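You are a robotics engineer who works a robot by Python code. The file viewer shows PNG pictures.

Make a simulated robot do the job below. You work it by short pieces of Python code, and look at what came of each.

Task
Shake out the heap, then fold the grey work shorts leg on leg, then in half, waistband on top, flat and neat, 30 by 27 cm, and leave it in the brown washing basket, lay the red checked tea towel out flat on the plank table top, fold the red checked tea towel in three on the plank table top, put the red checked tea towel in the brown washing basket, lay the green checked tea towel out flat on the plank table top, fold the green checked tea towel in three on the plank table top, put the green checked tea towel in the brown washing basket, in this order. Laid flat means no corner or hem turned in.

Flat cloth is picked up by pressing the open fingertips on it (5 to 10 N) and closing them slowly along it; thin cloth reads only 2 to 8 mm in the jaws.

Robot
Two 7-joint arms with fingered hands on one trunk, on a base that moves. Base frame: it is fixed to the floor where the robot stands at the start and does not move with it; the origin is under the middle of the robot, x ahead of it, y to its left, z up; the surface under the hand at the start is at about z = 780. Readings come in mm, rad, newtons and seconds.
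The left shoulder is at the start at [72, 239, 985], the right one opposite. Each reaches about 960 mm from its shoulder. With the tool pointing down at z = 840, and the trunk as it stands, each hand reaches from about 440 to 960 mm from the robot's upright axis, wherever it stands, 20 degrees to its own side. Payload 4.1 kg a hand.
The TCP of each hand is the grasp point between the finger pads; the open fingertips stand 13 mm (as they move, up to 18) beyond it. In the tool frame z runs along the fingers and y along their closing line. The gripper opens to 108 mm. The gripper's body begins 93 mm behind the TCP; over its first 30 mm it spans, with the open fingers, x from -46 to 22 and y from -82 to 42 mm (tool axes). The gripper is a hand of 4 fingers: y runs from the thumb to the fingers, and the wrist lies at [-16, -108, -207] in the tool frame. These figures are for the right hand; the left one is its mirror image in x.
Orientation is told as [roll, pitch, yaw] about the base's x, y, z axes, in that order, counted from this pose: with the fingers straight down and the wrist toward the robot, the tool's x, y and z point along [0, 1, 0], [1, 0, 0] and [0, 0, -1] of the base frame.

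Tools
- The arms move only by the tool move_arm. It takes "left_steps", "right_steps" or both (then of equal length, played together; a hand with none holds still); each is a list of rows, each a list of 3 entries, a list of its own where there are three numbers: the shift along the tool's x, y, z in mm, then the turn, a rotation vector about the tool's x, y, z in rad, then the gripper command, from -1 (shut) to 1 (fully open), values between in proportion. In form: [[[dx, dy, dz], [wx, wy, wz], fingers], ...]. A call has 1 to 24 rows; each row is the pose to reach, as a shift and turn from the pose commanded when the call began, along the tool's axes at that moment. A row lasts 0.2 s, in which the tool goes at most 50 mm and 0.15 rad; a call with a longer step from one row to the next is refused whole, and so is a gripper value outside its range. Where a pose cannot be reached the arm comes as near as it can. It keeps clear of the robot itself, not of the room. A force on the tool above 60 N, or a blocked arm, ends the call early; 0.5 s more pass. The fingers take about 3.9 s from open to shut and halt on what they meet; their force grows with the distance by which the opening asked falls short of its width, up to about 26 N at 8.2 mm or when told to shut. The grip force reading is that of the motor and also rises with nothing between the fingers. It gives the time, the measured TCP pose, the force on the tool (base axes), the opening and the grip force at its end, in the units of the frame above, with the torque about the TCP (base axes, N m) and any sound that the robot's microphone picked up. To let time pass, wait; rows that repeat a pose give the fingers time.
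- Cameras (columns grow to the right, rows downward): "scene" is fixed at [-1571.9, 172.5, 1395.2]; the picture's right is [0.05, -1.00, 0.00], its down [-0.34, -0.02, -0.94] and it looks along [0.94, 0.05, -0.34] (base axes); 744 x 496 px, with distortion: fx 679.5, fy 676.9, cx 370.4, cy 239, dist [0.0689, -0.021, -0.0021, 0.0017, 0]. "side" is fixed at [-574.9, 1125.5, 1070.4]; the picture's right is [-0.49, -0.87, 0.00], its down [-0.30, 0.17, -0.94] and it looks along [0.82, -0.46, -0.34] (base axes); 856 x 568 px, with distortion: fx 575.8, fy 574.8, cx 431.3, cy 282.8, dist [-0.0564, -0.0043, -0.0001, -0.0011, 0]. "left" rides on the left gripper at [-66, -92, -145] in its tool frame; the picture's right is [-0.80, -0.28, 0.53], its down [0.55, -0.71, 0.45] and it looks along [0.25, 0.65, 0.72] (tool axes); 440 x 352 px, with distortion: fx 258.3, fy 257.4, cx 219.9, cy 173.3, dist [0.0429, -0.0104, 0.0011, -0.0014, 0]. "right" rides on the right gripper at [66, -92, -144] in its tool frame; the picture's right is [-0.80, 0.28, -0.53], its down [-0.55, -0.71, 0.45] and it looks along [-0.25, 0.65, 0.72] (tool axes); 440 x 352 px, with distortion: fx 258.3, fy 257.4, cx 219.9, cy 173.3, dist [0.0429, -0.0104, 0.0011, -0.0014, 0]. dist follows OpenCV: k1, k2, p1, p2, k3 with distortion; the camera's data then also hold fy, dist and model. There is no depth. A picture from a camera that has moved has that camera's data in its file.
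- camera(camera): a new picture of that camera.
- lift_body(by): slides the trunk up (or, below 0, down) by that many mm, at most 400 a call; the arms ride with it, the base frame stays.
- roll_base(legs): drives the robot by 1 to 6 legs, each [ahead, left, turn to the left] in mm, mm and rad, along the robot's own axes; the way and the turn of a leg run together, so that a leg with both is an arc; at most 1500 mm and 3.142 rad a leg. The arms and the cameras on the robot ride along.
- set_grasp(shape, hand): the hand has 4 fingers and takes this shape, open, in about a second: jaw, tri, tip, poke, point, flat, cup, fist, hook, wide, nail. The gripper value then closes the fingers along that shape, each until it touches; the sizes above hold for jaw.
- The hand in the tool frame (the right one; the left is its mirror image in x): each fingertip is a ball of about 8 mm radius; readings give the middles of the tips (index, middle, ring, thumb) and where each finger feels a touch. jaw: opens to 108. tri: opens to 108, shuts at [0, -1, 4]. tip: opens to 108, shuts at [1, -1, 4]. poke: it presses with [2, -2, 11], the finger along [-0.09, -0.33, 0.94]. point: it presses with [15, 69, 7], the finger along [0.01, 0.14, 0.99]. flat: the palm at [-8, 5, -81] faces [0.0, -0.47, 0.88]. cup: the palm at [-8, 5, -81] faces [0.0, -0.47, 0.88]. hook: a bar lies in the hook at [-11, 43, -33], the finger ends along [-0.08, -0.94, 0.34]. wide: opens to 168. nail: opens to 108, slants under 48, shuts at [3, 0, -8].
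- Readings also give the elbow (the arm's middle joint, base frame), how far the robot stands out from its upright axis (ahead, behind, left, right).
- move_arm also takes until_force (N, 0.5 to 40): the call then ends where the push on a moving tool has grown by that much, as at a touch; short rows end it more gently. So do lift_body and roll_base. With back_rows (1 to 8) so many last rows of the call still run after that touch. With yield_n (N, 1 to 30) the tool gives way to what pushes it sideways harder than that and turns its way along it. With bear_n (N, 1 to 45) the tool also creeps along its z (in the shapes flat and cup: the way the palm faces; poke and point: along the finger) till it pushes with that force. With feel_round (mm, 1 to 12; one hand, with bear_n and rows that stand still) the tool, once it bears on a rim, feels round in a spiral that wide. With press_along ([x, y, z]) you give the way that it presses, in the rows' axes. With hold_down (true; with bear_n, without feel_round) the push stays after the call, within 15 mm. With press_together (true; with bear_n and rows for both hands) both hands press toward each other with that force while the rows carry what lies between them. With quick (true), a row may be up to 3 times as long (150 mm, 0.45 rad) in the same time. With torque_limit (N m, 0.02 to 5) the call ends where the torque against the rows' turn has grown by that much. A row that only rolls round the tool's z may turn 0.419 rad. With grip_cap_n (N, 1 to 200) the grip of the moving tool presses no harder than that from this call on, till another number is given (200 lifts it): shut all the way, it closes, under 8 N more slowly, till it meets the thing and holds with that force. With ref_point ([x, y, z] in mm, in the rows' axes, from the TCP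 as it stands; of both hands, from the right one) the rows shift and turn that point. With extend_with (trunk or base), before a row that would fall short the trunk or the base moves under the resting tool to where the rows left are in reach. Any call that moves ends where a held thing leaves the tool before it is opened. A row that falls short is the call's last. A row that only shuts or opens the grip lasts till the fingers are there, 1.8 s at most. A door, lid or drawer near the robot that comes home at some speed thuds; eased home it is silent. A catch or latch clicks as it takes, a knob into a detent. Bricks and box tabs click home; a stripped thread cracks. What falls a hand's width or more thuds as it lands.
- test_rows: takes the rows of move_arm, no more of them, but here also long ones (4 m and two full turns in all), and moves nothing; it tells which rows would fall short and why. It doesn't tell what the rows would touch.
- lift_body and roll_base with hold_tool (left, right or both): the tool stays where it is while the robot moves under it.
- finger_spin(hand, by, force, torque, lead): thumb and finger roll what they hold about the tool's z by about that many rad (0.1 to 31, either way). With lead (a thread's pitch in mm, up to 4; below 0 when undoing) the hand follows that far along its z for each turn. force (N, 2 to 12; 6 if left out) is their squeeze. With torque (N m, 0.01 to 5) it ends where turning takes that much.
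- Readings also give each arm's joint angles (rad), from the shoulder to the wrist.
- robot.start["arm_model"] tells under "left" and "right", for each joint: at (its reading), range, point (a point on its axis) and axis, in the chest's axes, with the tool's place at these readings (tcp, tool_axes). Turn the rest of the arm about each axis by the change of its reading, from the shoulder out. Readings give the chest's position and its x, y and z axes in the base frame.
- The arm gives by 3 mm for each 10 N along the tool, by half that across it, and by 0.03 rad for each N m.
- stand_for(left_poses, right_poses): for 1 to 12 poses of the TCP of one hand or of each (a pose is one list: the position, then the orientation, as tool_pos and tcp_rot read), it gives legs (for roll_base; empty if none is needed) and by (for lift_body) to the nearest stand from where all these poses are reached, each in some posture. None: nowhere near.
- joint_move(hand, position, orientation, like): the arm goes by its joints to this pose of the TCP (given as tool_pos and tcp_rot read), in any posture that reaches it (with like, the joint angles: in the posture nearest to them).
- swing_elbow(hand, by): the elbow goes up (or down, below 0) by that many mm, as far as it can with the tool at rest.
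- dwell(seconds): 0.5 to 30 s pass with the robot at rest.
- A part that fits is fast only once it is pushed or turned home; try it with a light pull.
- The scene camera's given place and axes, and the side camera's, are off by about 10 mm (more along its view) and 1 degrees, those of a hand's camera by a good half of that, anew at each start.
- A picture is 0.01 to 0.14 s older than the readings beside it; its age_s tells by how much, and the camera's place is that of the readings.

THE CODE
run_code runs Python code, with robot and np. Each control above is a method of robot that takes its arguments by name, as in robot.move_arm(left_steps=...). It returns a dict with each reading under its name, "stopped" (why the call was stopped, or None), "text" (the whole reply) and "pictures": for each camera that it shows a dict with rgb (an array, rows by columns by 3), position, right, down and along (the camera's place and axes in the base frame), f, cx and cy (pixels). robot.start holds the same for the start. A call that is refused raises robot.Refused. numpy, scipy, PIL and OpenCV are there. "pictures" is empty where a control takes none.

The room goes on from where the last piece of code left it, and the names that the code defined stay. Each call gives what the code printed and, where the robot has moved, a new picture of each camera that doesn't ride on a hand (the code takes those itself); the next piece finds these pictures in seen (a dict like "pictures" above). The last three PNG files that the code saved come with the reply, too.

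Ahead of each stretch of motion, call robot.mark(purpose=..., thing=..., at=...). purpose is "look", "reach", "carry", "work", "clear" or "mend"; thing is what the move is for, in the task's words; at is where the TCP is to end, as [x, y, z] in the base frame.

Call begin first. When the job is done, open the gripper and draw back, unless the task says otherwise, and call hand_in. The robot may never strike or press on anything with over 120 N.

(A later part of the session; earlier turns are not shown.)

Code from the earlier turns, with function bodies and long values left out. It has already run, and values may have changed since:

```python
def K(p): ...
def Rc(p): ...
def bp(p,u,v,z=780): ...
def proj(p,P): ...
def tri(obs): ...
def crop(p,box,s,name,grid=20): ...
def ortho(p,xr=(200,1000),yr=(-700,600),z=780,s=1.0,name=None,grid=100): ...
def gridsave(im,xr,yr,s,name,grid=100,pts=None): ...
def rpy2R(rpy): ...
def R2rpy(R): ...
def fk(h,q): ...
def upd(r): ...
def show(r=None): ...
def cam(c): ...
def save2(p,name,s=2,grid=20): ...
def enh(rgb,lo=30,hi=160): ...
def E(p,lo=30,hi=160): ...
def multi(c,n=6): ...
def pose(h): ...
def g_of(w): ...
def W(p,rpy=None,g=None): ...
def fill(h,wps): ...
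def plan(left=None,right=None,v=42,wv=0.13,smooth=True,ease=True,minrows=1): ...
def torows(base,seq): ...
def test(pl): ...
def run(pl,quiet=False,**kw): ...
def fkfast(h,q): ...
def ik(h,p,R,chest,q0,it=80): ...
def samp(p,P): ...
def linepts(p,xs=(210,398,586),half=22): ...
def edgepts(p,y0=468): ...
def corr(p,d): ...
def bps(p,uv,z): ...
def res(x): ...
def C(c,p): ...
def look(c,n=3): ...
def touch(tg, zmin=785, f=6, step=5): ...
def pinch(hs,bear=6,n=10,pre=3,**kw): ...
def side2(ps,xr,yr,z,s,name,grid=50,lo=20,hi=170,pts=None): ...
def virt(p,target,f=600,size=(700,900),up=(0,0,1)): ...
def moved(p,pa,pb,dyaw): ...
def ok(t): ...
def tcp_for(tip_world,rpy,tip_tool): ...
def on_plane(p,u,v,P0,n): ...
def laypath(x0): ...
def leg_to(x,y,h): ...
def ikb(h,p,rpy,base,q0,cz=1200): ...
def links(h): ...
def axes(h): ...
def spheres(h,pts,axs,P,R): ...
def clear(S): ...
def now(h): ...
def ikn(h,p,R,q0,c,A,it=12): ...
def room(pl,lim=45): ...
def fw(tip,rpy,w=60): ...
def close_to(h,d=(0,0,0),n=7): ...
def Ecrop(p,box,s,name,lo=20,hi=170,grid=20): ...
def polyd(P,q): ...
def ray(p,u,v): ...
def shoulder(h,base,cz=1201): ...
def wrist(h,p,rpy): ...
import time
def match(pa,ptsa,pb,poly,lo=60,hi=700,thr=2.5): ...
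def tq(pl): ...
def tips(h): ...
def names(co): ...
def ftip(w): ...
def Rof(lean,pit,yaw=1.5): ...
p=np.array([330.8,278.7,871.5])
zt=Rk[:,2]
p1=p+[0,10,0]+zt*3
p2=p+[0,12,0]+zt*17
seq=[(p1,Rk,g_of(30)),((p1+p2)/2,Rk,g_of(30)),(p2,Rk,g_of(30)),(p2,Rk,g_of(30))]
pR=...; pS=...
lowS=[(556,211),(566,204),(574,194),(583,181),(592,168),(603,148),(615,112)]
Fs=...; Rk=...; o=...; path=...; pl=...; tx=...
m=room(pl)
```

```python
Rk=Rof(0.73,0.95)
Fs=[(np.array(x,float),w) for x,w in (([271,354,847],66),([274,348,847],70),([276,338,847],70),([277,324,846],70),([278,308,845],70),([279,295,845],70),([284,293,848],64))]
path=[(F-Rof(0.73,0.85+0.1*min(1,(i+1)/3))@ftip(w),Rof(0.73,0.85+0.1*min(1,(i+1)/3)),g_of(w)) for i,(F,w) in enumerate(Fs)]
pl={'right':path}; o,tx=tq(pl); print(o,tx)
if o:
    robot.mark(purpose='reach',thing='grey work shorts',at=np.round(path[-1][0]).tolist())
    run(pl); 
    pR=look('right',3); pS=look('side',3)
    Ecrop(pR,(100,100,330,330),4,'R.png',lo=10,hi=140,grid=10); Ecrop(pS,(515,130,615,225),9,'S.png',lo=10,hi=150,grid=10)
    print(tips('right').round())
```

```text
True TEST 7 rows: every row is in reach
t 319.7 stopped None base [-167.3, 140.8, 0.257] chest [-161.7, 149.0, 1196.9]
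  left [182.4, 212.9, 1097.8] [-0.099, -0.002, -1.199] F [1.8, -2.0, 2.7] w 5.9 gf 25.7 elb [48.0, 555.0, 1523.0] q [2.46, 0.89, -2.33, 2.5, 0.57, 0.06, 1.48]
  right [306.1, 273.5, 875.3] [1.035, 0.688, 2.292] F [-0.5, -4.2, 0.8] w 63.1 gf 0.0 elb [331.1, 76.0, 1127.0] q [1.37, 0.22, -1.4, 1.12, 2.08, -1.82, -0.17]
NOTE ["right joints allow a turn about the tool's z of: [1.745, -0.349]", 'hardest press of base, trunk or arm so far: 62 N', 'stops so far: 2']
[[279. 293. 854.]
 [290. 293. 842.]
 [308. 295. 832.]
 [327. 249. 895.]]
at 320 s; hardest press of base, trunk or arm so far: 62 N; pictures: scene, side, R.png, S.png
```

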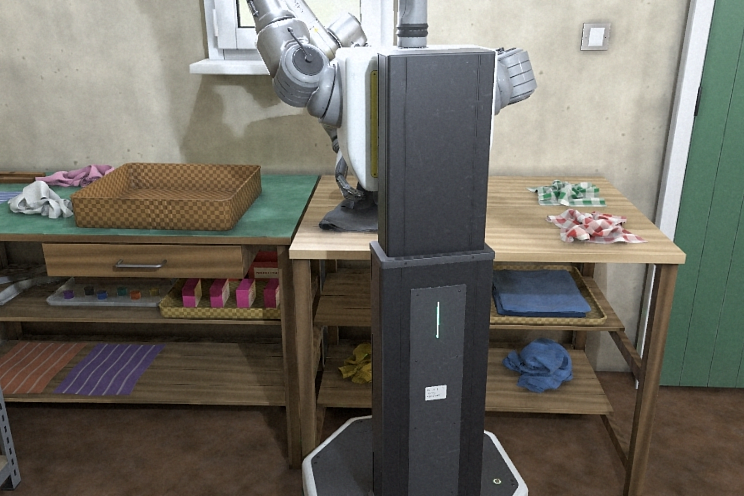

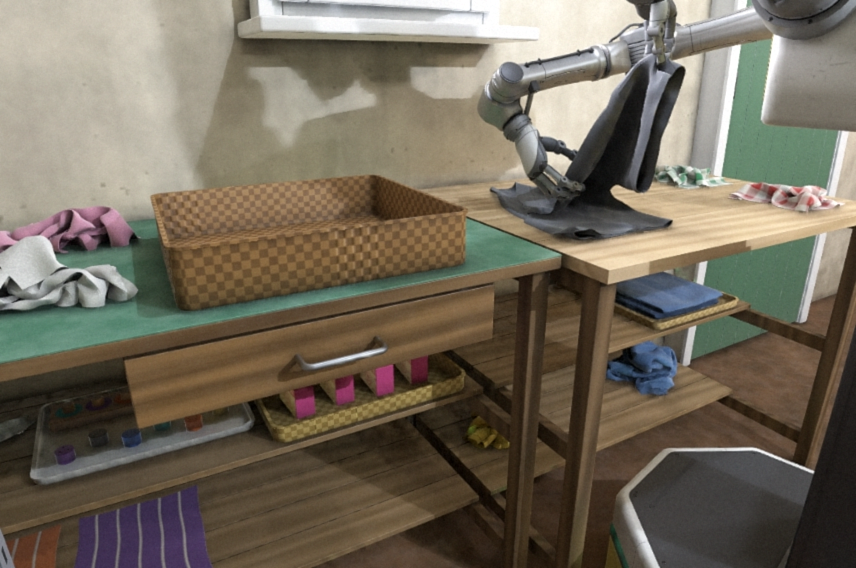

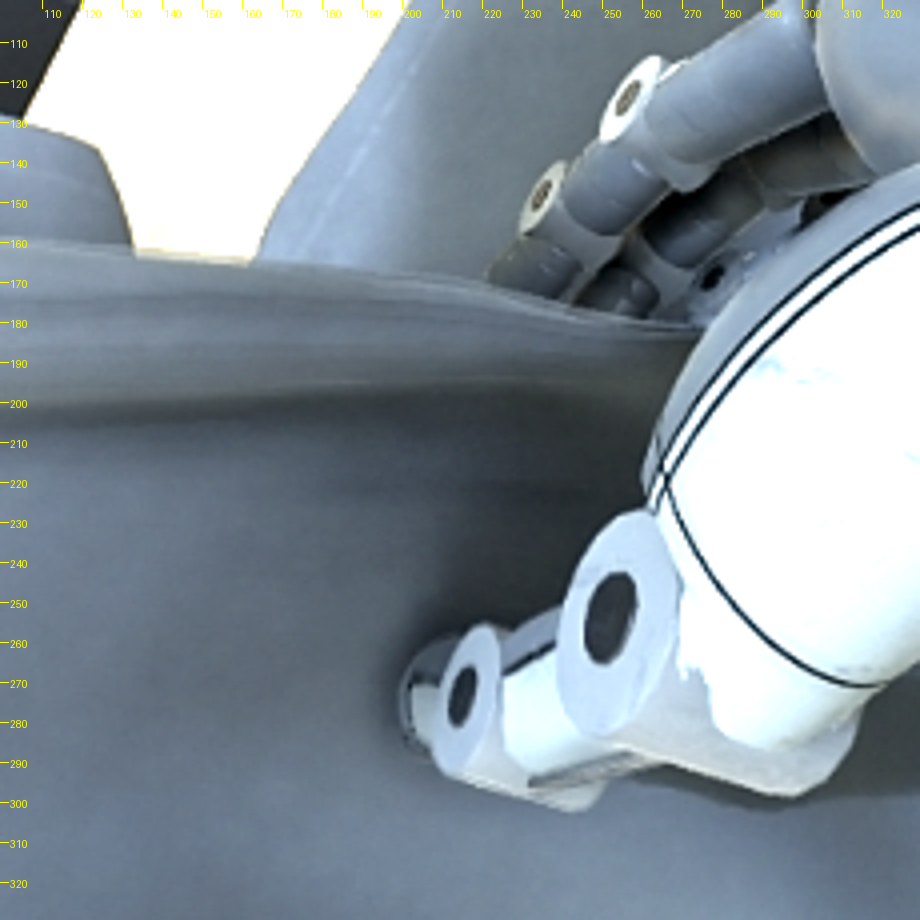

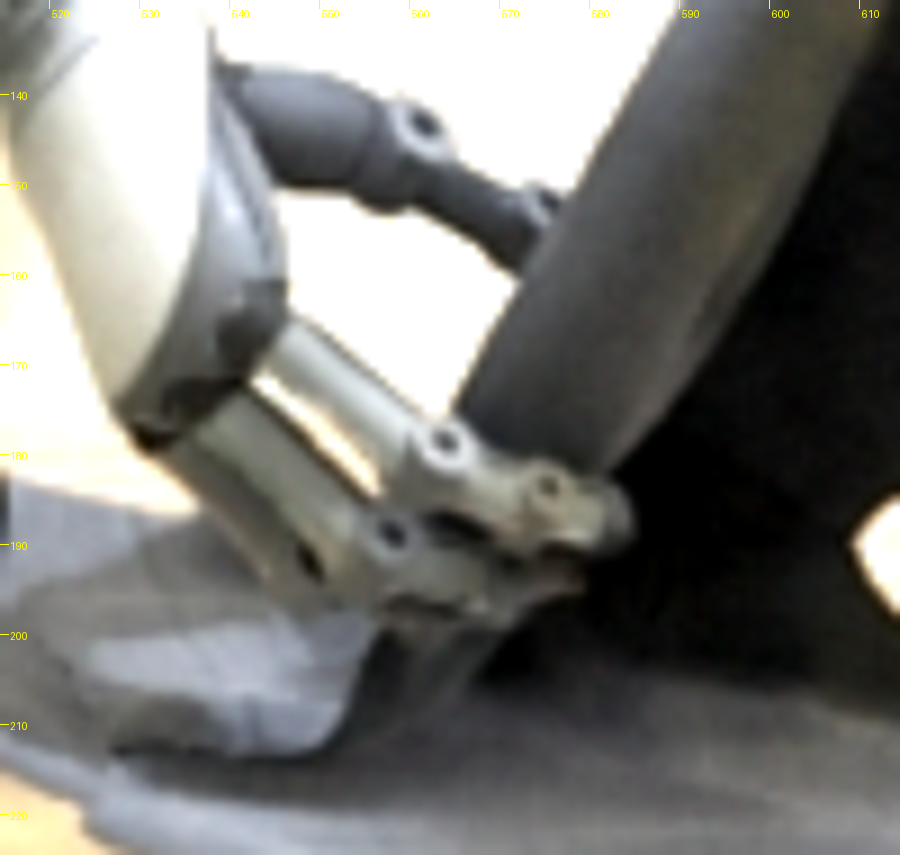

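```python
path=[]
for f in np.linspace(0,1,12)[1:]:
    w=64*(1-f); F=np.array([284,293,848.])+np.array([14,8,10.])*min(1,f*1.6)
    Rk=Rof(0.73,0.95-0.3*f); path.append((F-Rk@ftip(w),Rk,g_of(w) if f<0.999 else -1))
path+=[path[-1]]*3
run({'right':path})
pR=look('right',3); pS=look('side',3)
Ecrop(pR,(100,100,330,330),4,'R.png',lo=10,hi=140,grid=10); Ecrop(pS,(515,130,615,225),9,'S.png',lo=10,hi=150,grid=10)
print(tips('right').round())
```

```text
t 323.9 stopped None base [-167.3, 140.8, 0.257] chest [-161.6, 148.5, 1196.9]
  left [182.5, 212.4, 1097.7] [-0.099, -0.002, -1.199] F [1.8, -1.7, 2.1] w 5.9 gf 25.9 elb [48.0, 555.0, 1523.0] q [2.46, 0.89, -2.33, 2.5, 0.57, 0.06, 1.48]
  right [303.2, 297.1, 863.7] [0.866, 0.511, 1.995] F [-0.1, -3.7, 1.6] w 0.0 gf 26.6 elb [343.0, 25.0, 1116.0] q [1.3, 0.34, -1.31, 1.27, 2.06, -1.57, -0.11]
NOTE ["right joints allow a turn about the tool's z of: [2.094, -0.698]", 'hardest press of base, trunk or arm so far: 62 N', 'stops so far: 2']
[[293. 297. 867.]
 [304. 296. 855.]
 [323. 294. 845.]
 [304. 285. 867.]]
at 324 s; hardest press of base, trunk or arm so far: 62 N; pictures: scene, side, R.png, S.png
```

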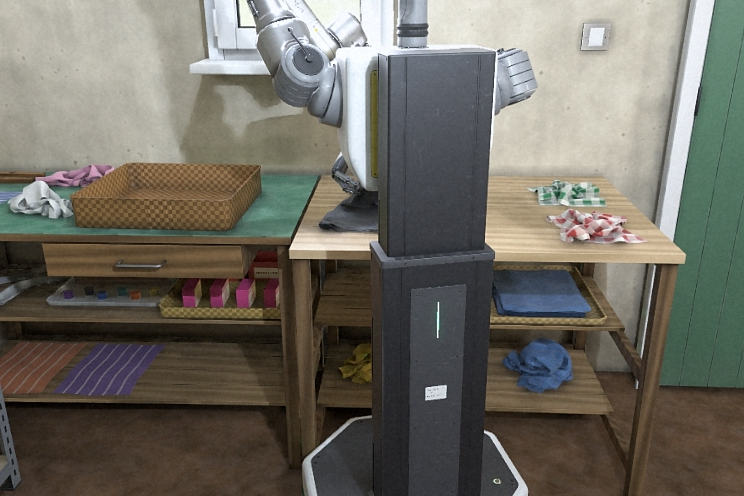

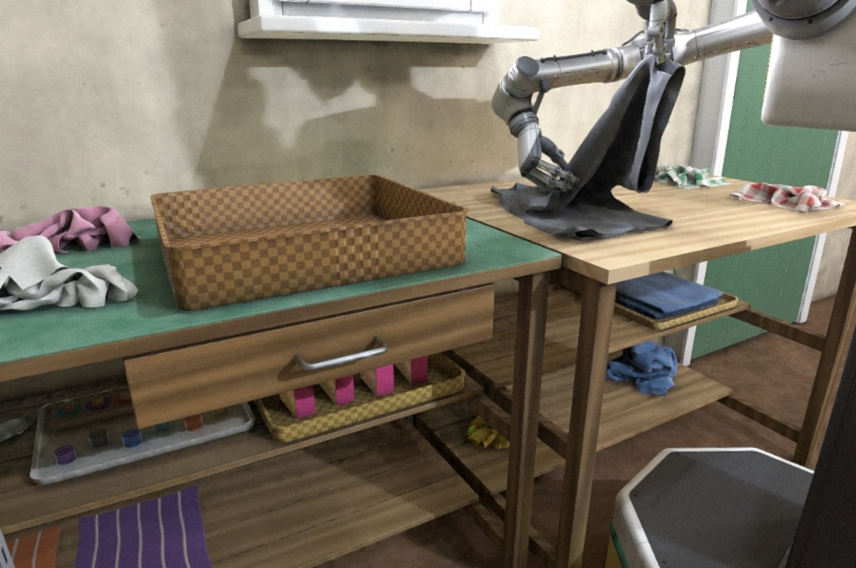

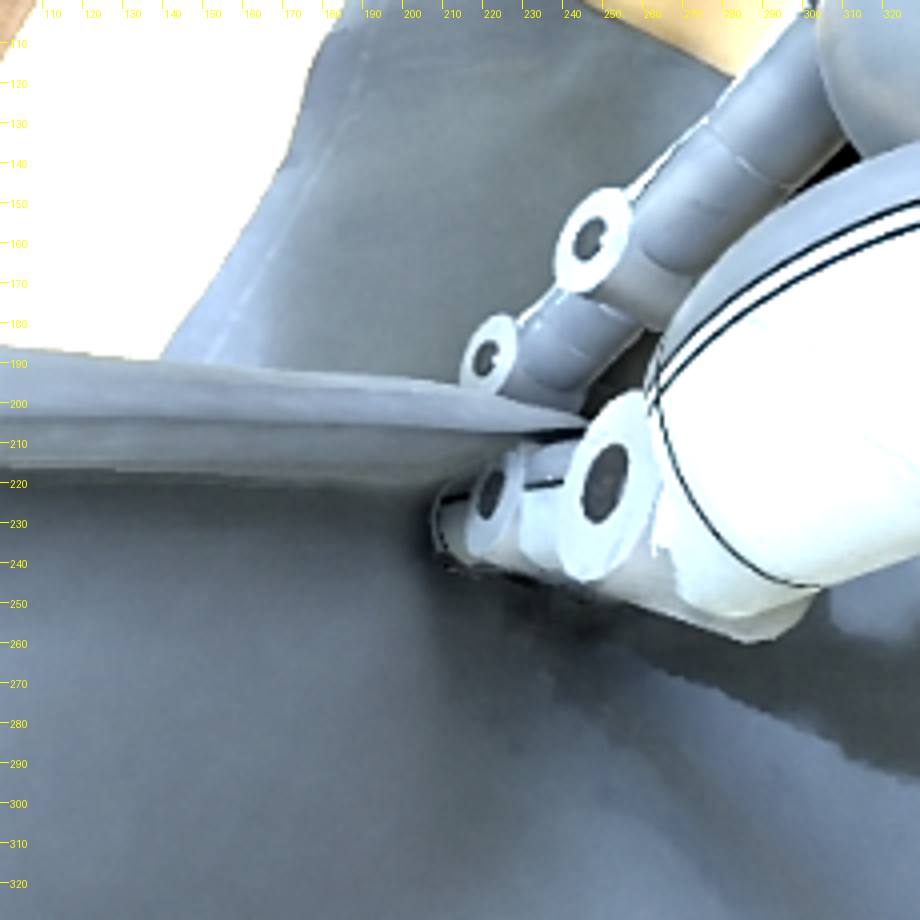

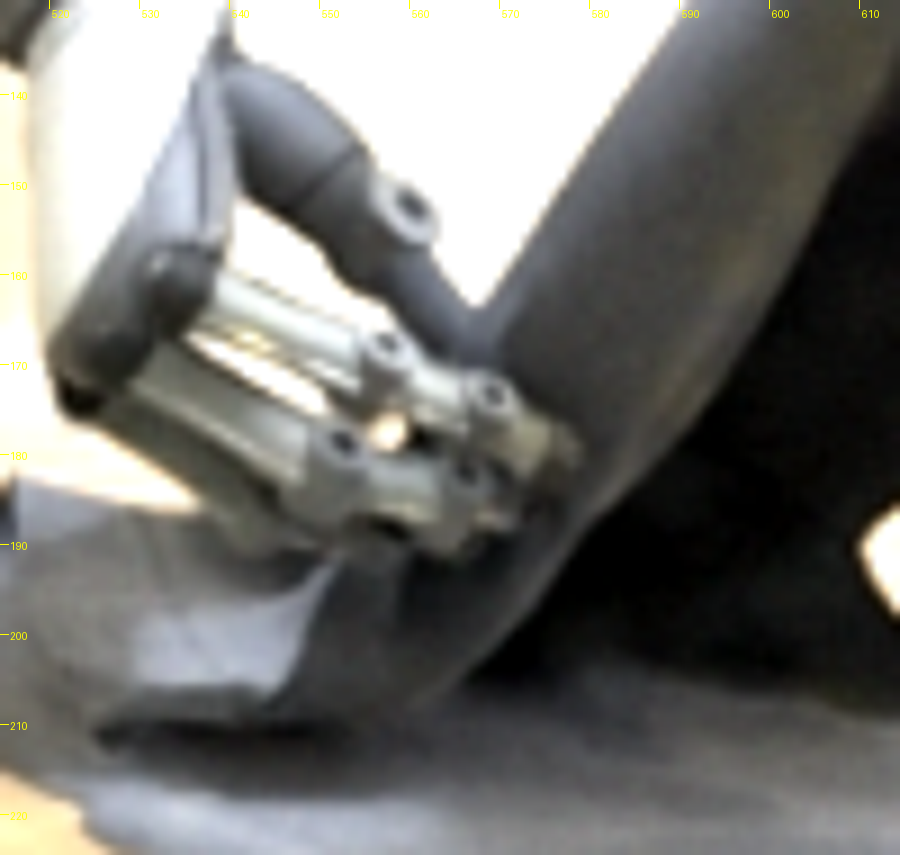

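```python
pl=plan(left=[W([184,205,1096],[-0.12,0,-1.2],-1),W([190,190,1090],[-0.15,0,-1.25],-1),W([200,155,1075],[-0.2,0,-1.3],-1),W([207,118,1060],[-0.25,0,-1.35],-1)],
        right=[W([322,292,885],Rof(0.68,0.6),-1),W([375,265,930],Rof(0.55,0.5),-1),W([450,185,972],Rof(0.35,0.4),-1),W([498,110,990],Rof(0.2,0.3),-1)],v=28,wv=0.12)
print([round(float(np.linalg.norm(a[0]-b[0]))) for a,b in zip(pl['left'],pl['right'])])
o,tx=tq(pl); m=room(pl); print(o,tx,m)
if o and m>15:
    robot.mark(purpose='work',thing='grey work shorts',at=[498,110,990])
    run(pl); time.sleep(1.0)
    pL=look('left',3); pR=look('right',3); pS=look('side',3)
    Ecrop(pR,(0,0,440,352),2,'R.png',lo=20,hi=160); Ecrop(pL,(0,0,440,352),2,'L.png',lo=20,hi=160)
    Ecrop(pS,(470,40,730,270),4,'S.png',lo=10,hi=170)
```

```text
[272, 264, 259, 256, 256, 257, 261, 265, 272, 279, 286, 295, 299]
ROOM left {} end q [ 2.31  0.58 -2.2   2.22  0.64  0.24  1.49]
ROOM right {'sill': (-24, 'wrist', 7)} end q [ 1.33  0.98 -1.15  1.63  1.88 -1.36 -0.32]
True TEST 13 rows: every row is in reach -24
at 324 s; hardest press of base, trunk or arm so far: 62 N; pictures: scene, side
```

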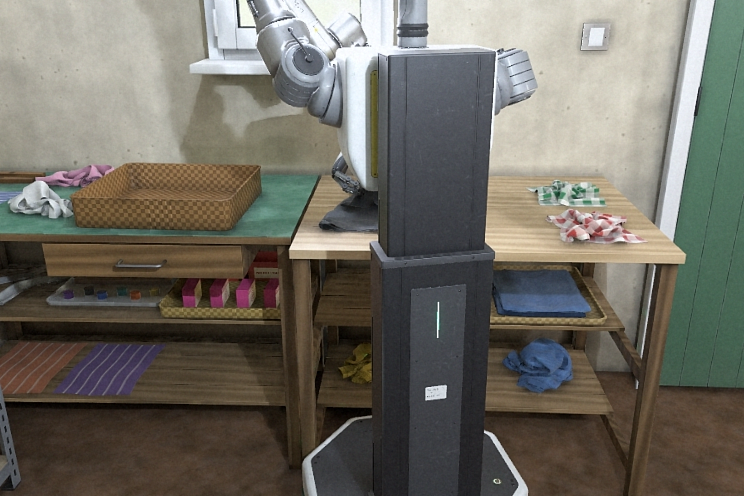

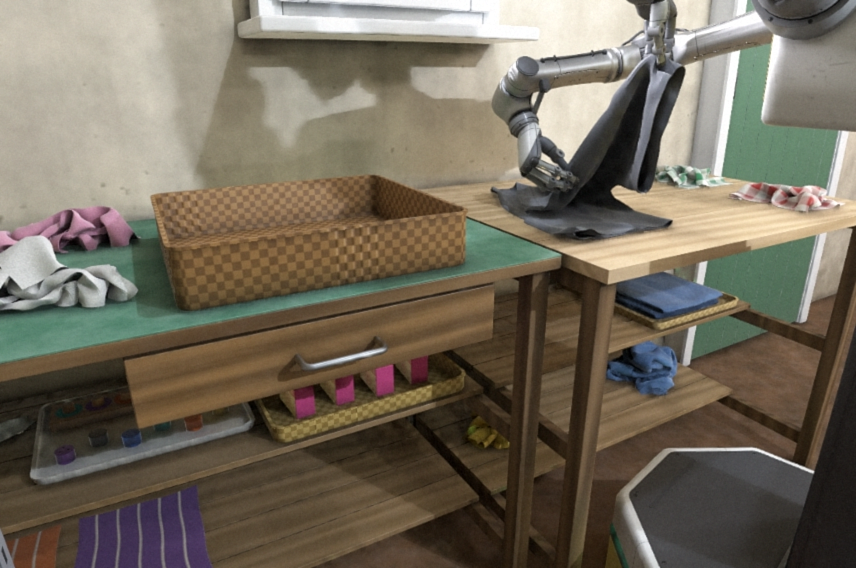

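```python
pl=plan(left=[W([184,205,1096],[-0.12,0,-1.2],-1),W([190,190,1090],[-0.15,0,-1.25],-1),W([200,155,1075],[-0.2,0,-1.3],-1),W([207,118,1060],[-0.25,0,-1.35],-1)],
        right=[W([322,290,885],Rof(0.6,0.55),-1),W([372,255,928],Rof(0.32,0.4,1.45),-1),W([445,175,970],Rof(0.12,0.3,1.4),-1),W([498,108,990],Rof(0.05,0.25,1.35),-1)],v=28,wv=0.12)
print([round(float(np.linalg.norm(a[0]-b[0]))) for a,b in zip(pl['left'],pl['right'])])
o,tx=tq(pl); m=room(pl); print(o,tx,m)
if o and m>15:
    robot.mark(purpose='work',thing='grey work shorts',at=[498,108,990])
    run(pl); time.sleep(1.0)
    pL=look('left',3); pR=look('right',3); pS=look('side',3)
    Ecrop(pR,(0,0,440,352),2,'R.png',lo=20,hi=160); Ecrop(pL,(0,0,440,352),2,'L.png',lo=20,hi=160)
    Ecrop(pS,(470,40,730,270),4,'S.png',lo=10,hi=170)
```

```text
[273, 266, 259, 255, 252, 253, 255, 260, 266, 274, 283, 294, 299]
ROOM left {} end q [ 2.31  0.58 -2.2   2.22  0.64  0.24  1.49]
ROOM right {'sill': (41, 'wrist', 6)} end q [ 1.34  1.09 -1.22  1.83  1.7  -1.16 -0.09]
True TEST 13 rows: every row is in reach 41
t 327.1 stopped None base [-167.3, 140.8, 0.257] chest [-161.3, 146.6, 1196.3]
  left [208.2, 116.2, 1060.1] [-0.251, 0.003, -1.349] F [4.3, -1.3, -1.1] w 5.9 gf 26.1 elb [136.0, 467.0, 1486.0] q [2.32, 0.58, -2.19, 2.22, 0.65, 0.24, 1.49]
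  right [498.4, 106.4, 990.1] [0.051, 0.262, 1.365] F [-3.7, -1.0, 0.8] w 0.0 gf 25.5 elb [320.0, -236.0, 1237.0] q [1.35, 1.1, -1.23, 1.84, 1.7, -1.15, -0.09]
NOTE ["left joints allow a turn about the tool's z of: [2.443, -1.745]", "right joints allow a turn about the tool's z of: [3.491, -2.793]", 'hardest press of base, trunk or arm so far: 62 N', 'stops so far: 2']
at 329 s; hardest press of base, trunk or arm so far: 62 N; pictures: scene, side, R.png, L.png, S.png
```

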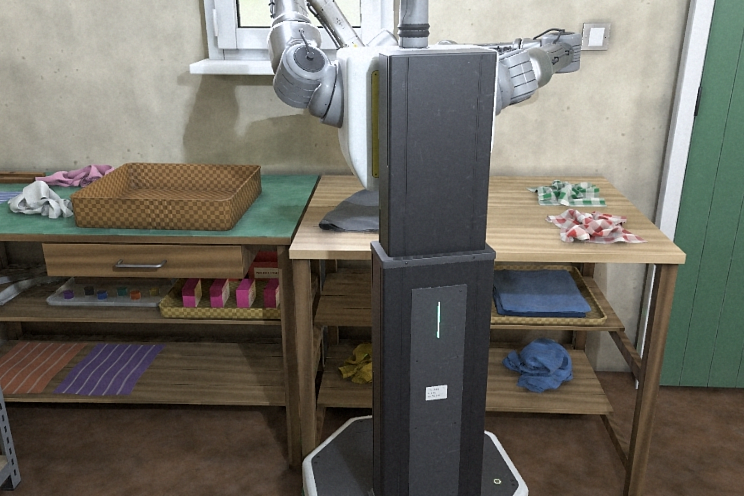

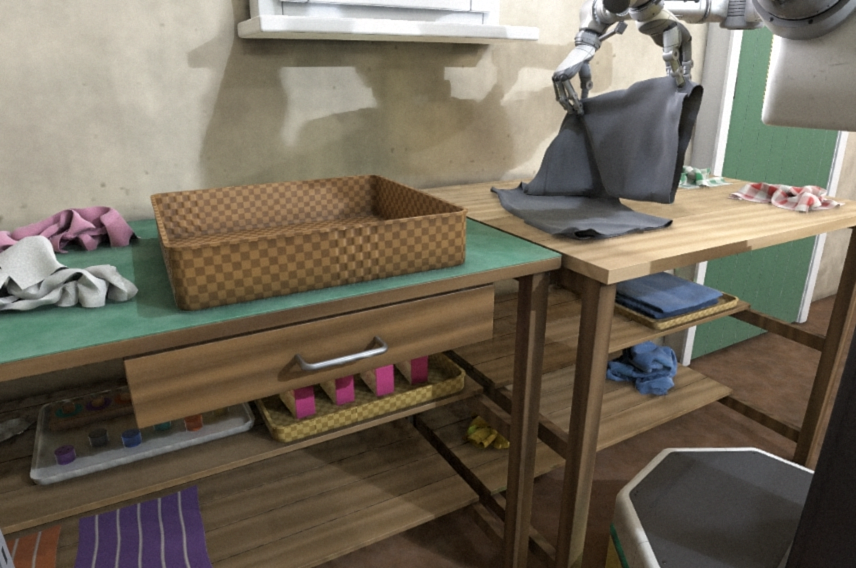

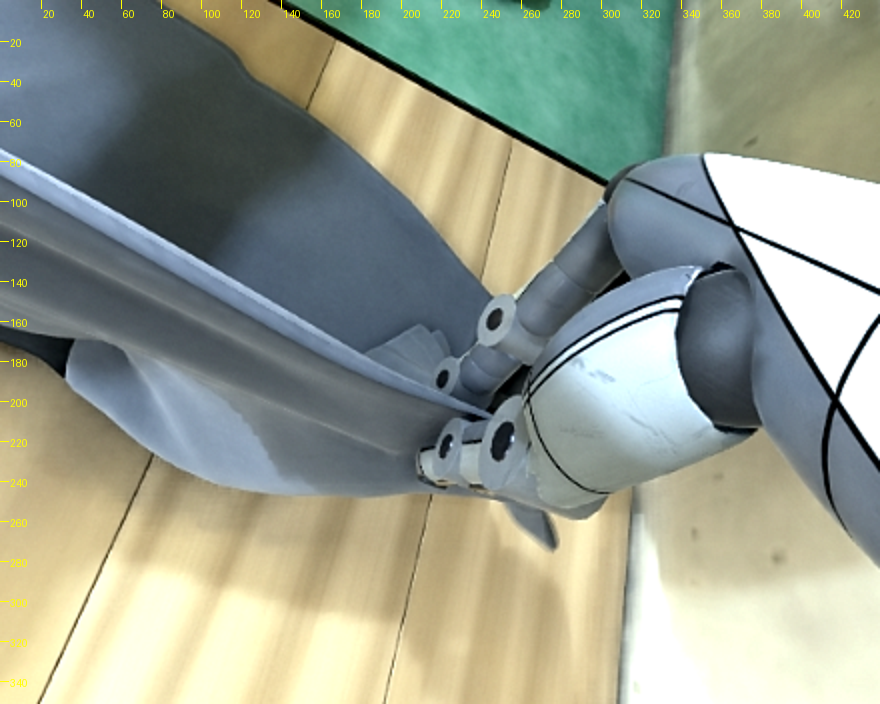

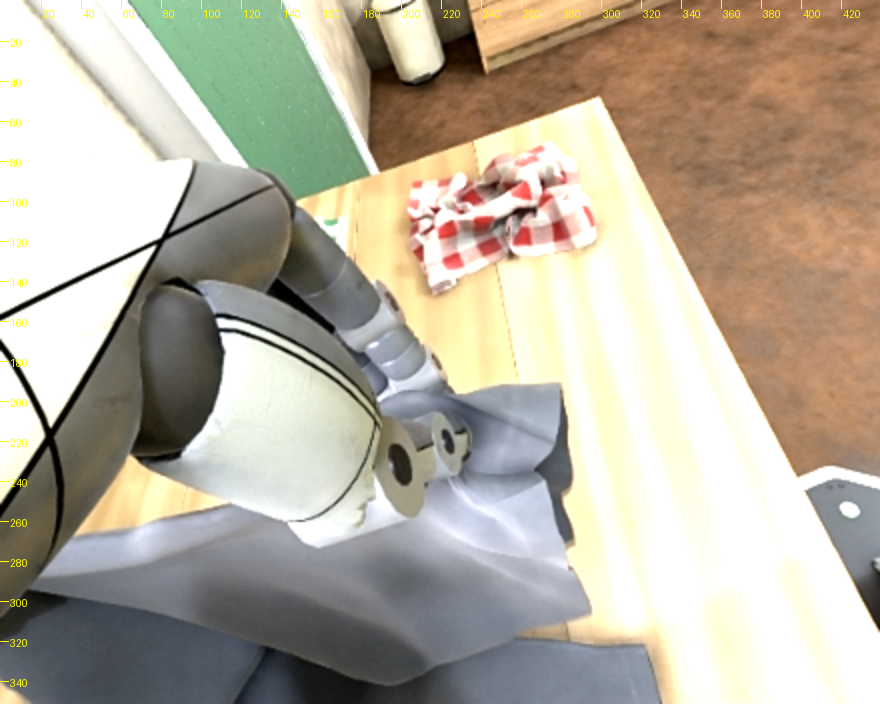

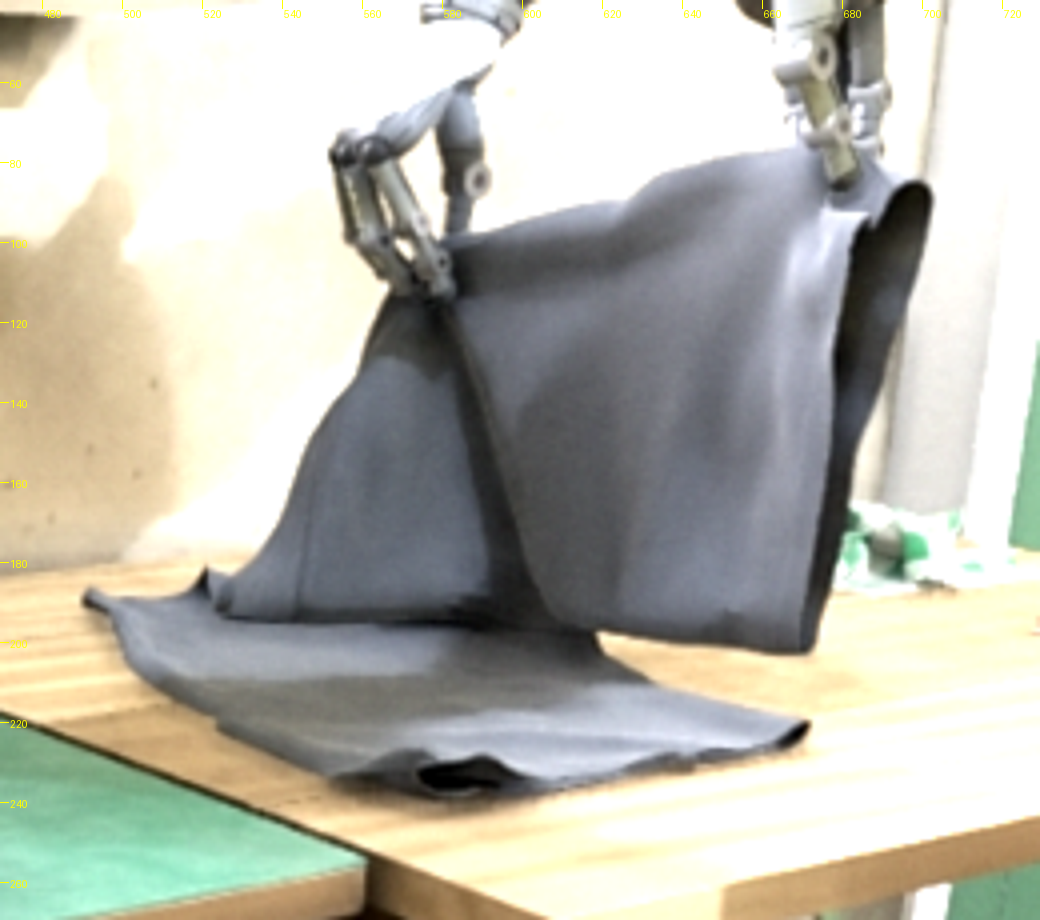

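```python
pL=look('left',3); pR=look('right',3); pS=look('side',3)
Ecrop(pR,(150,130,330,300),5,'R.png',lo=20,hi=160,grid=10)
Ecrop(pS,(485,85,635,215),7,'S.png',lo=10,hi=150,grid=10)
for z in (850,880,910,940): 
    q=bp(pR,276,273,z); print(z,q.round(),proj(pS,q).round(), round(np.linalg.norm(q-np.array([498,106,990]))))
print('foot',tri([(pR,210,162),(pS,521,181)]))
print('crotch',tri([(pR,35,185),(pS,618,198)]))
print('top inner hem',tri([(pL,294,305),(pS,670,202)]))
print('bottom inner hem',tri([(pL,321,323),(pS,671,220)]))
```

```text
850 [642.  92. 850.] [[543. 162.]] 201
880 [621.  89. 880.] [[550. 151.]] 166
910 [600.  87. 910.] [[557. 141.]] 131
940 [579.  84. 940.] [[564. 130.]] 97
foot (array([535.90734698, 232.40365301, 818.50179134]), [14.366996336251107, 14.366996336251056])
crotch (array([340.0057883 , 119.36292167, 808.08893759]), [1.0224630817947242, 1.022463081794684])
top inner hem (array([187.4753771 , 131.1084042 , 828.62711408]), [2.221484569399112, 2.2214845693990415])
bottom inner hem (array([161.89578514, 150.86731865, 798.53692929]), [3.9187314470882275, 3.9187314470882746])
at 329 s; hardest press of base, trunk or arm so far: 62 N; pictures: R.png, S.png
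```

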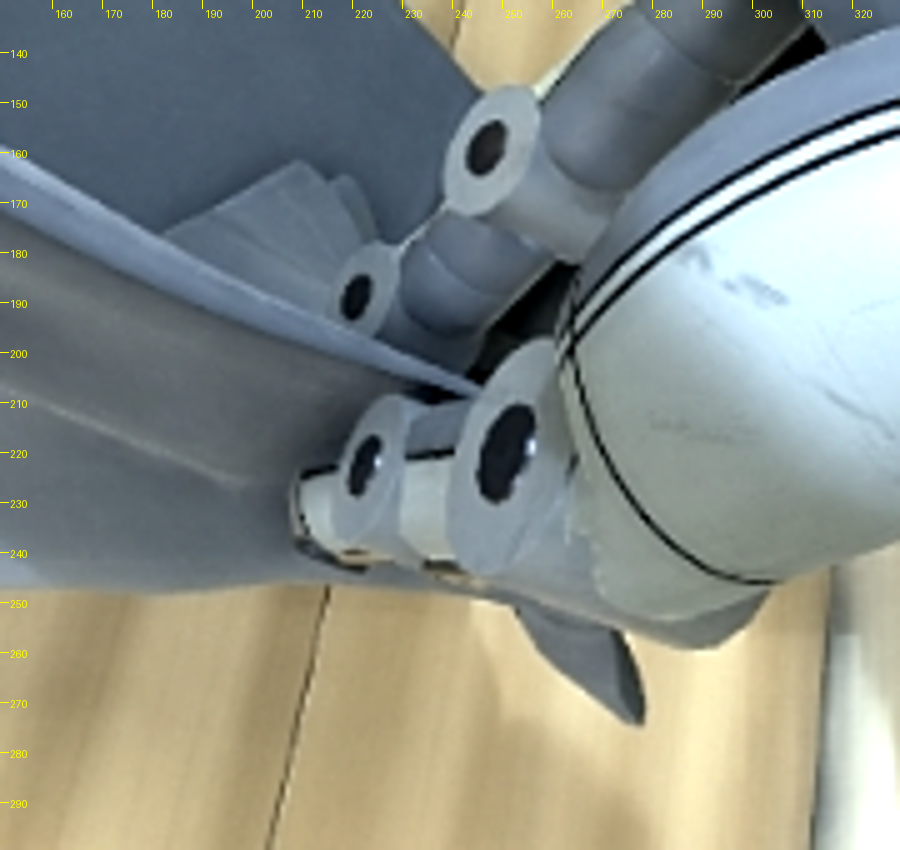

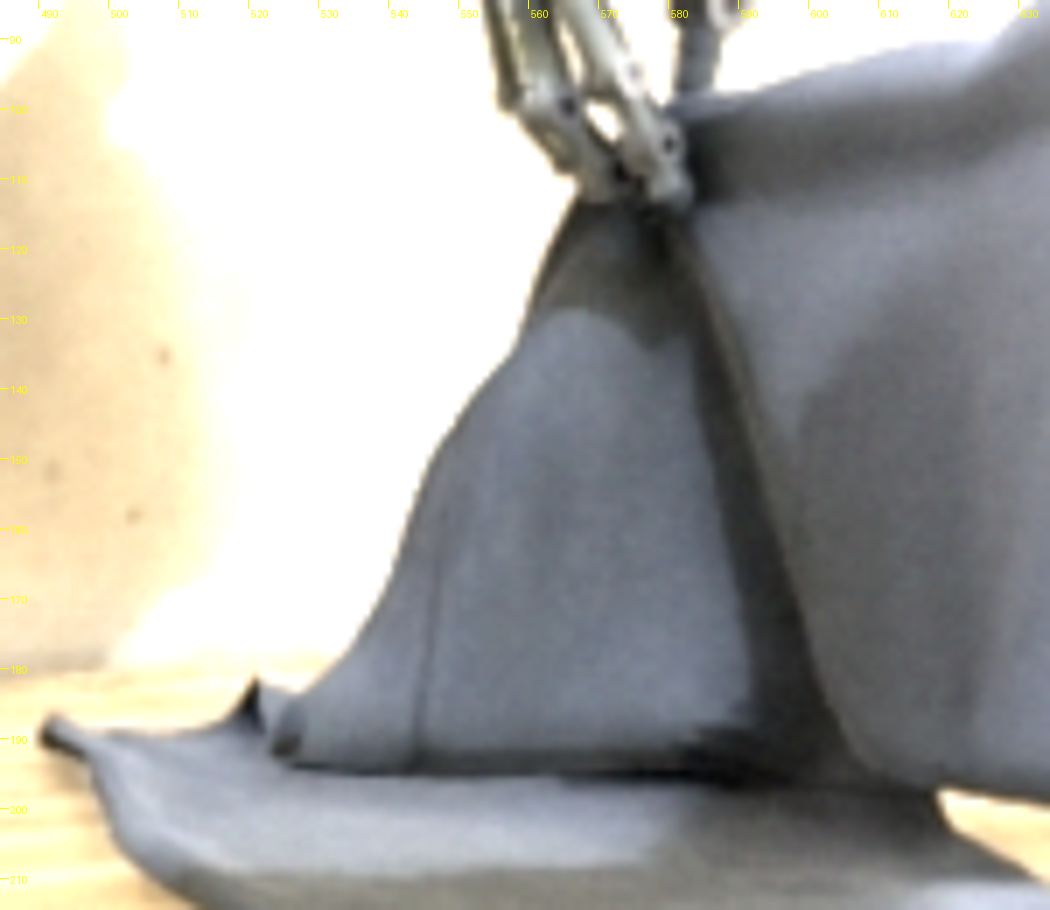

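```python
pl=plan(left=[W([209,105,1052],[-0.2,0,-1.4],-1),W([209,88,1042],[-0.12,0,-1.5],-1)],
        right=[W([503,80,1030],Rof(0.0,0.3,1.5),-1),W([503,45,1062],Rof(-0.05,0.35,1.6),-1)],v=20,wv=0.12)
print([round(float(np.linalg.norm(a[0]-b[0]))) for a,b in zip(pl['left'],pl['right'])])
o,tx=tq(pl); m=room(pl); print(o,tx,m)
if o and m>15:
    robot.mark(purpose='work',thing='grey work shorts',at=[503,45,1062])
    run(pl); time.sleep(1.0)
    pL=look('left',3); pR=look('right',3); pS=look('side',3)
    Ecrop(pR,(0,0,440,352),2,'R.png',lo=20,hi=160)
    Ecrop(pS,(470,40,730,270),4,'S.png',lo=10,hi=170)
```

```text
[297, 296, 296, 296, 297, 298]
ROOM left {} end q [ 2.28  0.5  -2.13  2.19  0.58  0.17  1.4 ]
ROOM right {} end q [ 1.44  1.2  -1.18  1.85  1.81 -1.33 -0.4 ]
True TEST 6 rows: every row is in reach 66
t 330.9 stopped None base [-167.3, 140.8, 0.257] chest [-160.9, 146.1, 1196.3]
  left [210.1, 87.8, 1041.8] [-0.113, -0.005, -1.499] F [4.9, -2.6, 1.8] w 5.9 gf 26.0 elb [155.0, 445.0, 1470.0] q [2.28, 0.5, -2.12, 2.19, 0.58, 0.15, 1.4]
  right [502.7, 45.4, 1061.4] [-0.049, 0.353, 1.58] F [-5.3, -1.0, -1.3] w 0.0 gf 26.0 elb [301.0, -261.0, 1275.0] q [1.43, 1.21, -1.16, 1.86, 1.81, -1.34, -0.39]
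NOTE ["left joints allow a turn about the tool's z of: [1.571, -1.745]", "right joints allow a turn about the tool's z of: [3.142, -2.618]", 'hardest press of base, trunk or arm so far: 62 N', 'stops so far: 2']
at 333 s; hardest press of base, trunk or arm so far: 62 N; pictures: scene, side, R.png, S.png
```

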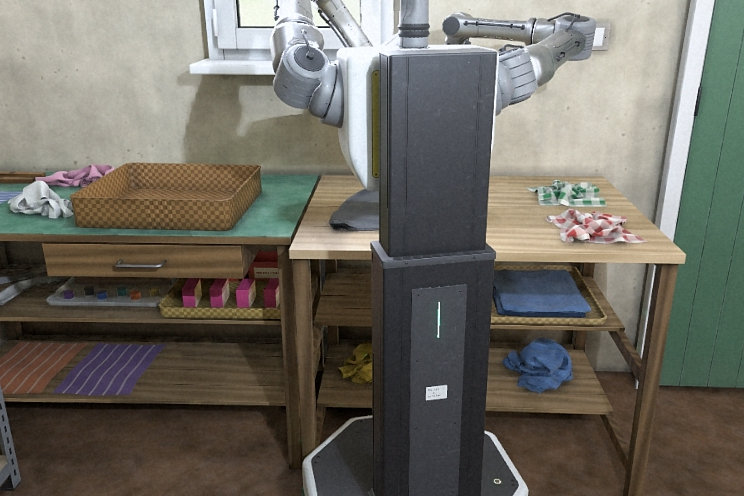

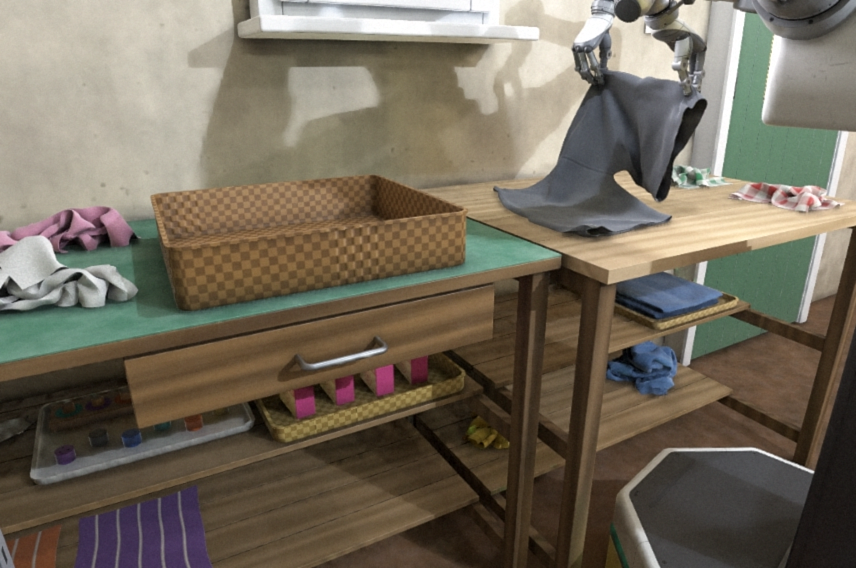

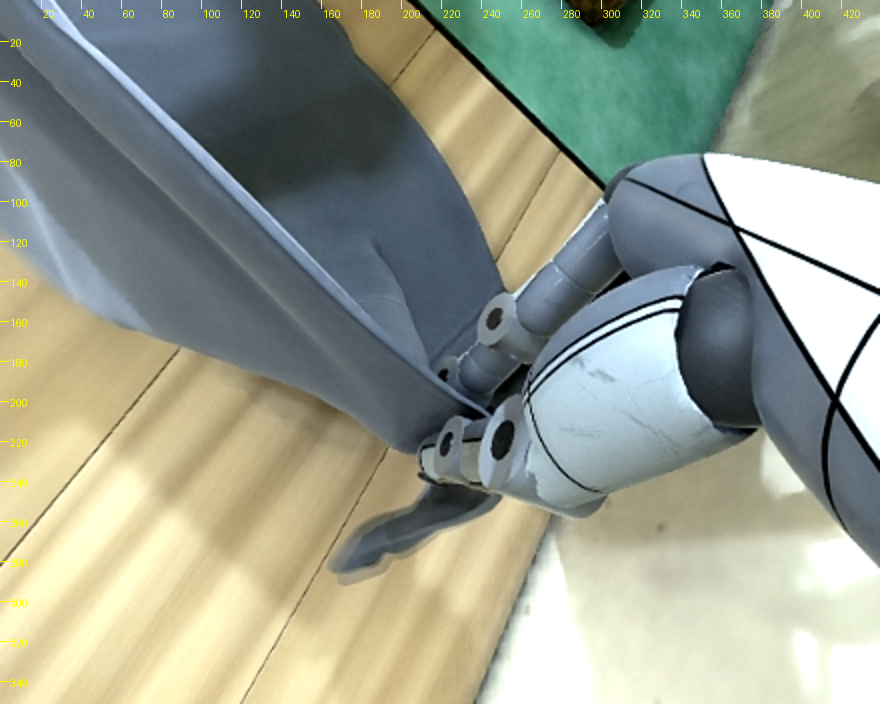

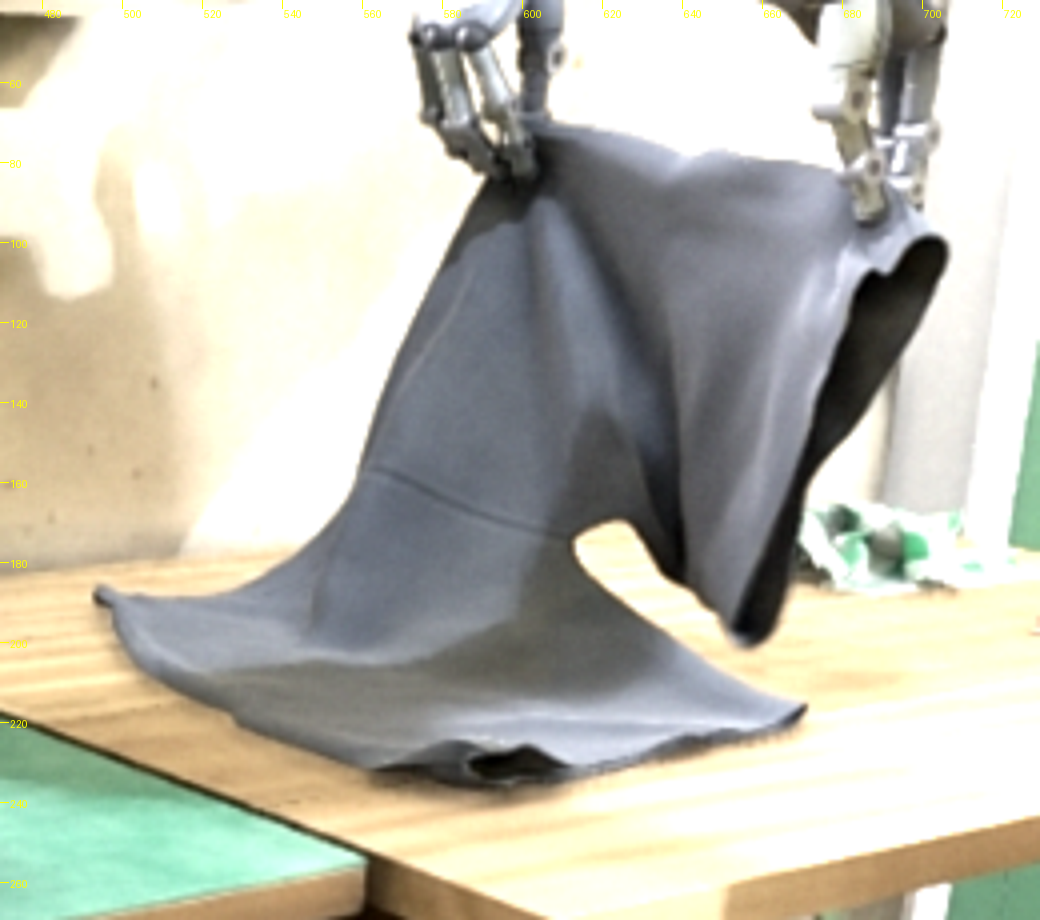

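```python
pL=look('left',3); pR=look('right',3); pS=look('side',3); pC=look('scene',3)
for nm,uv in (('waist c',(562,157)),('crotch',(613,175))):
    for z in (840,860,880,900):
        q=bp(pS,*uv,z); print(nm,q.round(), round(np.linalg.norm(q-np.array([503,45,1061]))), round(np.linalg.norm(q-np.array([210,88,1042]))))
for z in (900,930,960,990): 
    q=bp(pR,168,285,z); print('tip',z,q.round(), round(np.linalg.norm(q-np.array([503,45,1061]))))
side2([E(pR,30,150),E(pL,30,150)],(100,700),(-50,450),786,1.2,'O.png')
Ecrop(pL,(0,0,440,352),2,'L.png',lo=20,hi=160)
for uv in [(493,188),(500,203),(515,213),(528,221),(562,232),(585,236),(671,217)]: print(uv,bp(pS,*uv,790).round())
```

```text
waist c [752. -73. 840.] 353 600
waist c [636.  31. 860.] 242 467
waist c [521. 135. 880.] 203 354
waist c [406. 239. 900.] 270 285
crotch [439.  38. 840.] 230 309
crotch [351. 133. 860.] 267 235
crotch [263. 227. 880.] 351 220
crotch [175. 321. 900.] 458 275
tip 900 [548. -21. 900.] 180
tip 930 [537. -19. 930.] 150
tip 960 [527. -17. 960.] 121
tip 990 [516. -14. 990.] 93
(493, 188) [656. 245. 790.]
(500, 203) [494. 340. 790.]
(515, 213) [394. 372. 790.]
(528, 221) [323. 393. 790.]
(562, 232) [223. 391. 790.]
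(585, 236) [180. 373. 790.]
(671, 217) [206. 101. 790.]
at 335 s; hardest press of base, trunk or arm so far: 62 N; pictures: t.png, O.png, L.png
```

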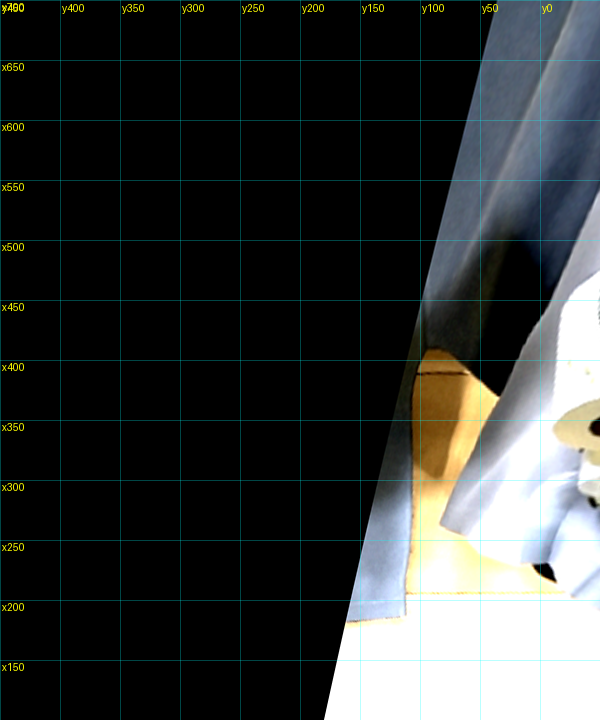

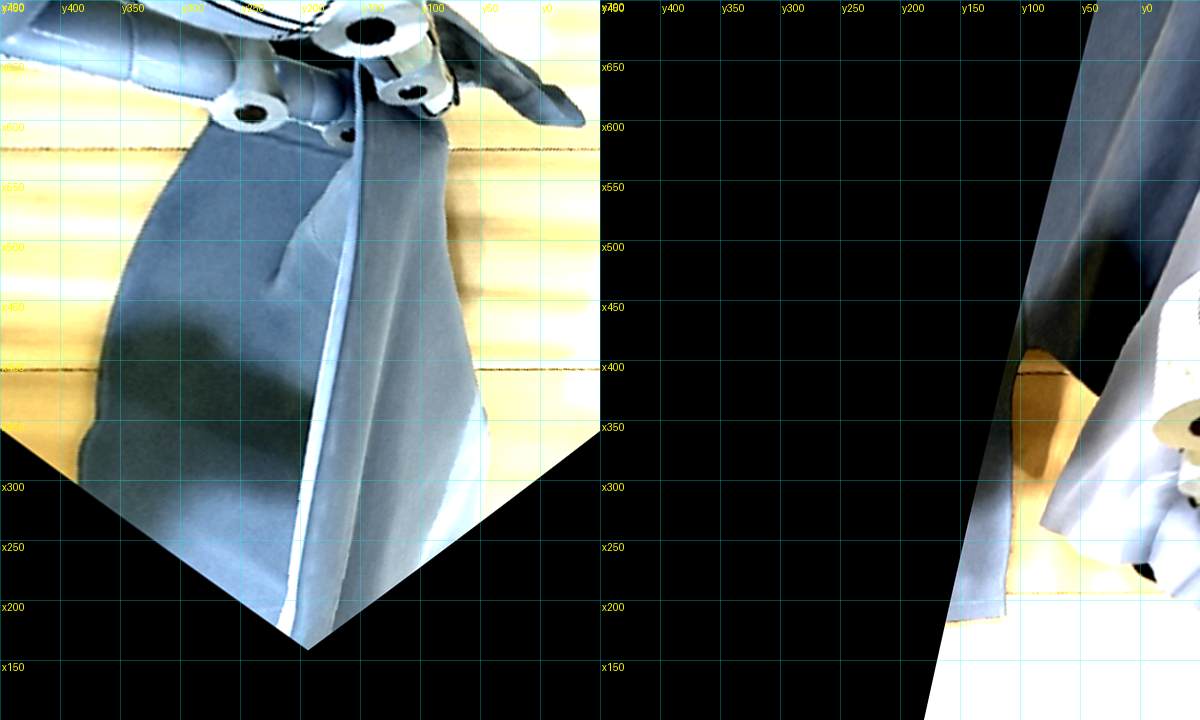

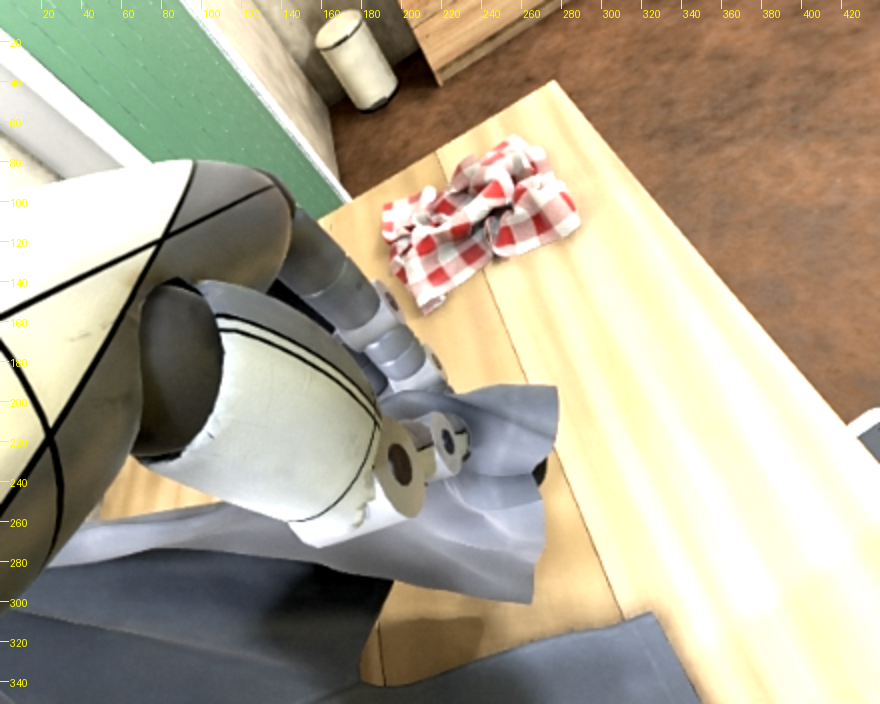

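```python
show()
import inspect
```

```text
t 330.9 stopped None base [-167.3, 140.8, 0.257] chest [-160.9, 146.1, 1196.3]
  left [210.1, 87.8, 1041.8] [-0.113, -0.005, -1.499] F [4.9, -2.6, 1.8] w 5.9 gf 26.0 elb [155.0, 445.0, 1470.0] q [2.28, 0.5, -2.12, 2.19, 0.58, 0.15, 1.4]
  right [502.7, 45.4, 1061.4] [-0.049, 0.353, 1.58] F [-5.3, -1.0, -1.3] w 0.0 gf 26.0 elb [301.0, -261.0, 1275.0] q [1.43, 1.21, -1.16, 1.86, 1.81, -1.34, -0.39]
at 335 s; hardest press of base, trunk or arm so far: 62 N; pictures: none, as the robot has not moved
```

```python
ps=look('side');pL=look('left');pR=look('right');pc=look('scene')
Ecrop(ps,(300,140,700,420),3,'/tmp/a.png',lo=10,hi=200)
save2(E(pL,10,190),'/tmp/b.png',2);save2(E(pR,10,190),'/tmp/c.png',2)
```

```text
at 335 s; hardest press of base, trunk or arm so far: 62 N; pictures: a.png, b.png, c.png
```

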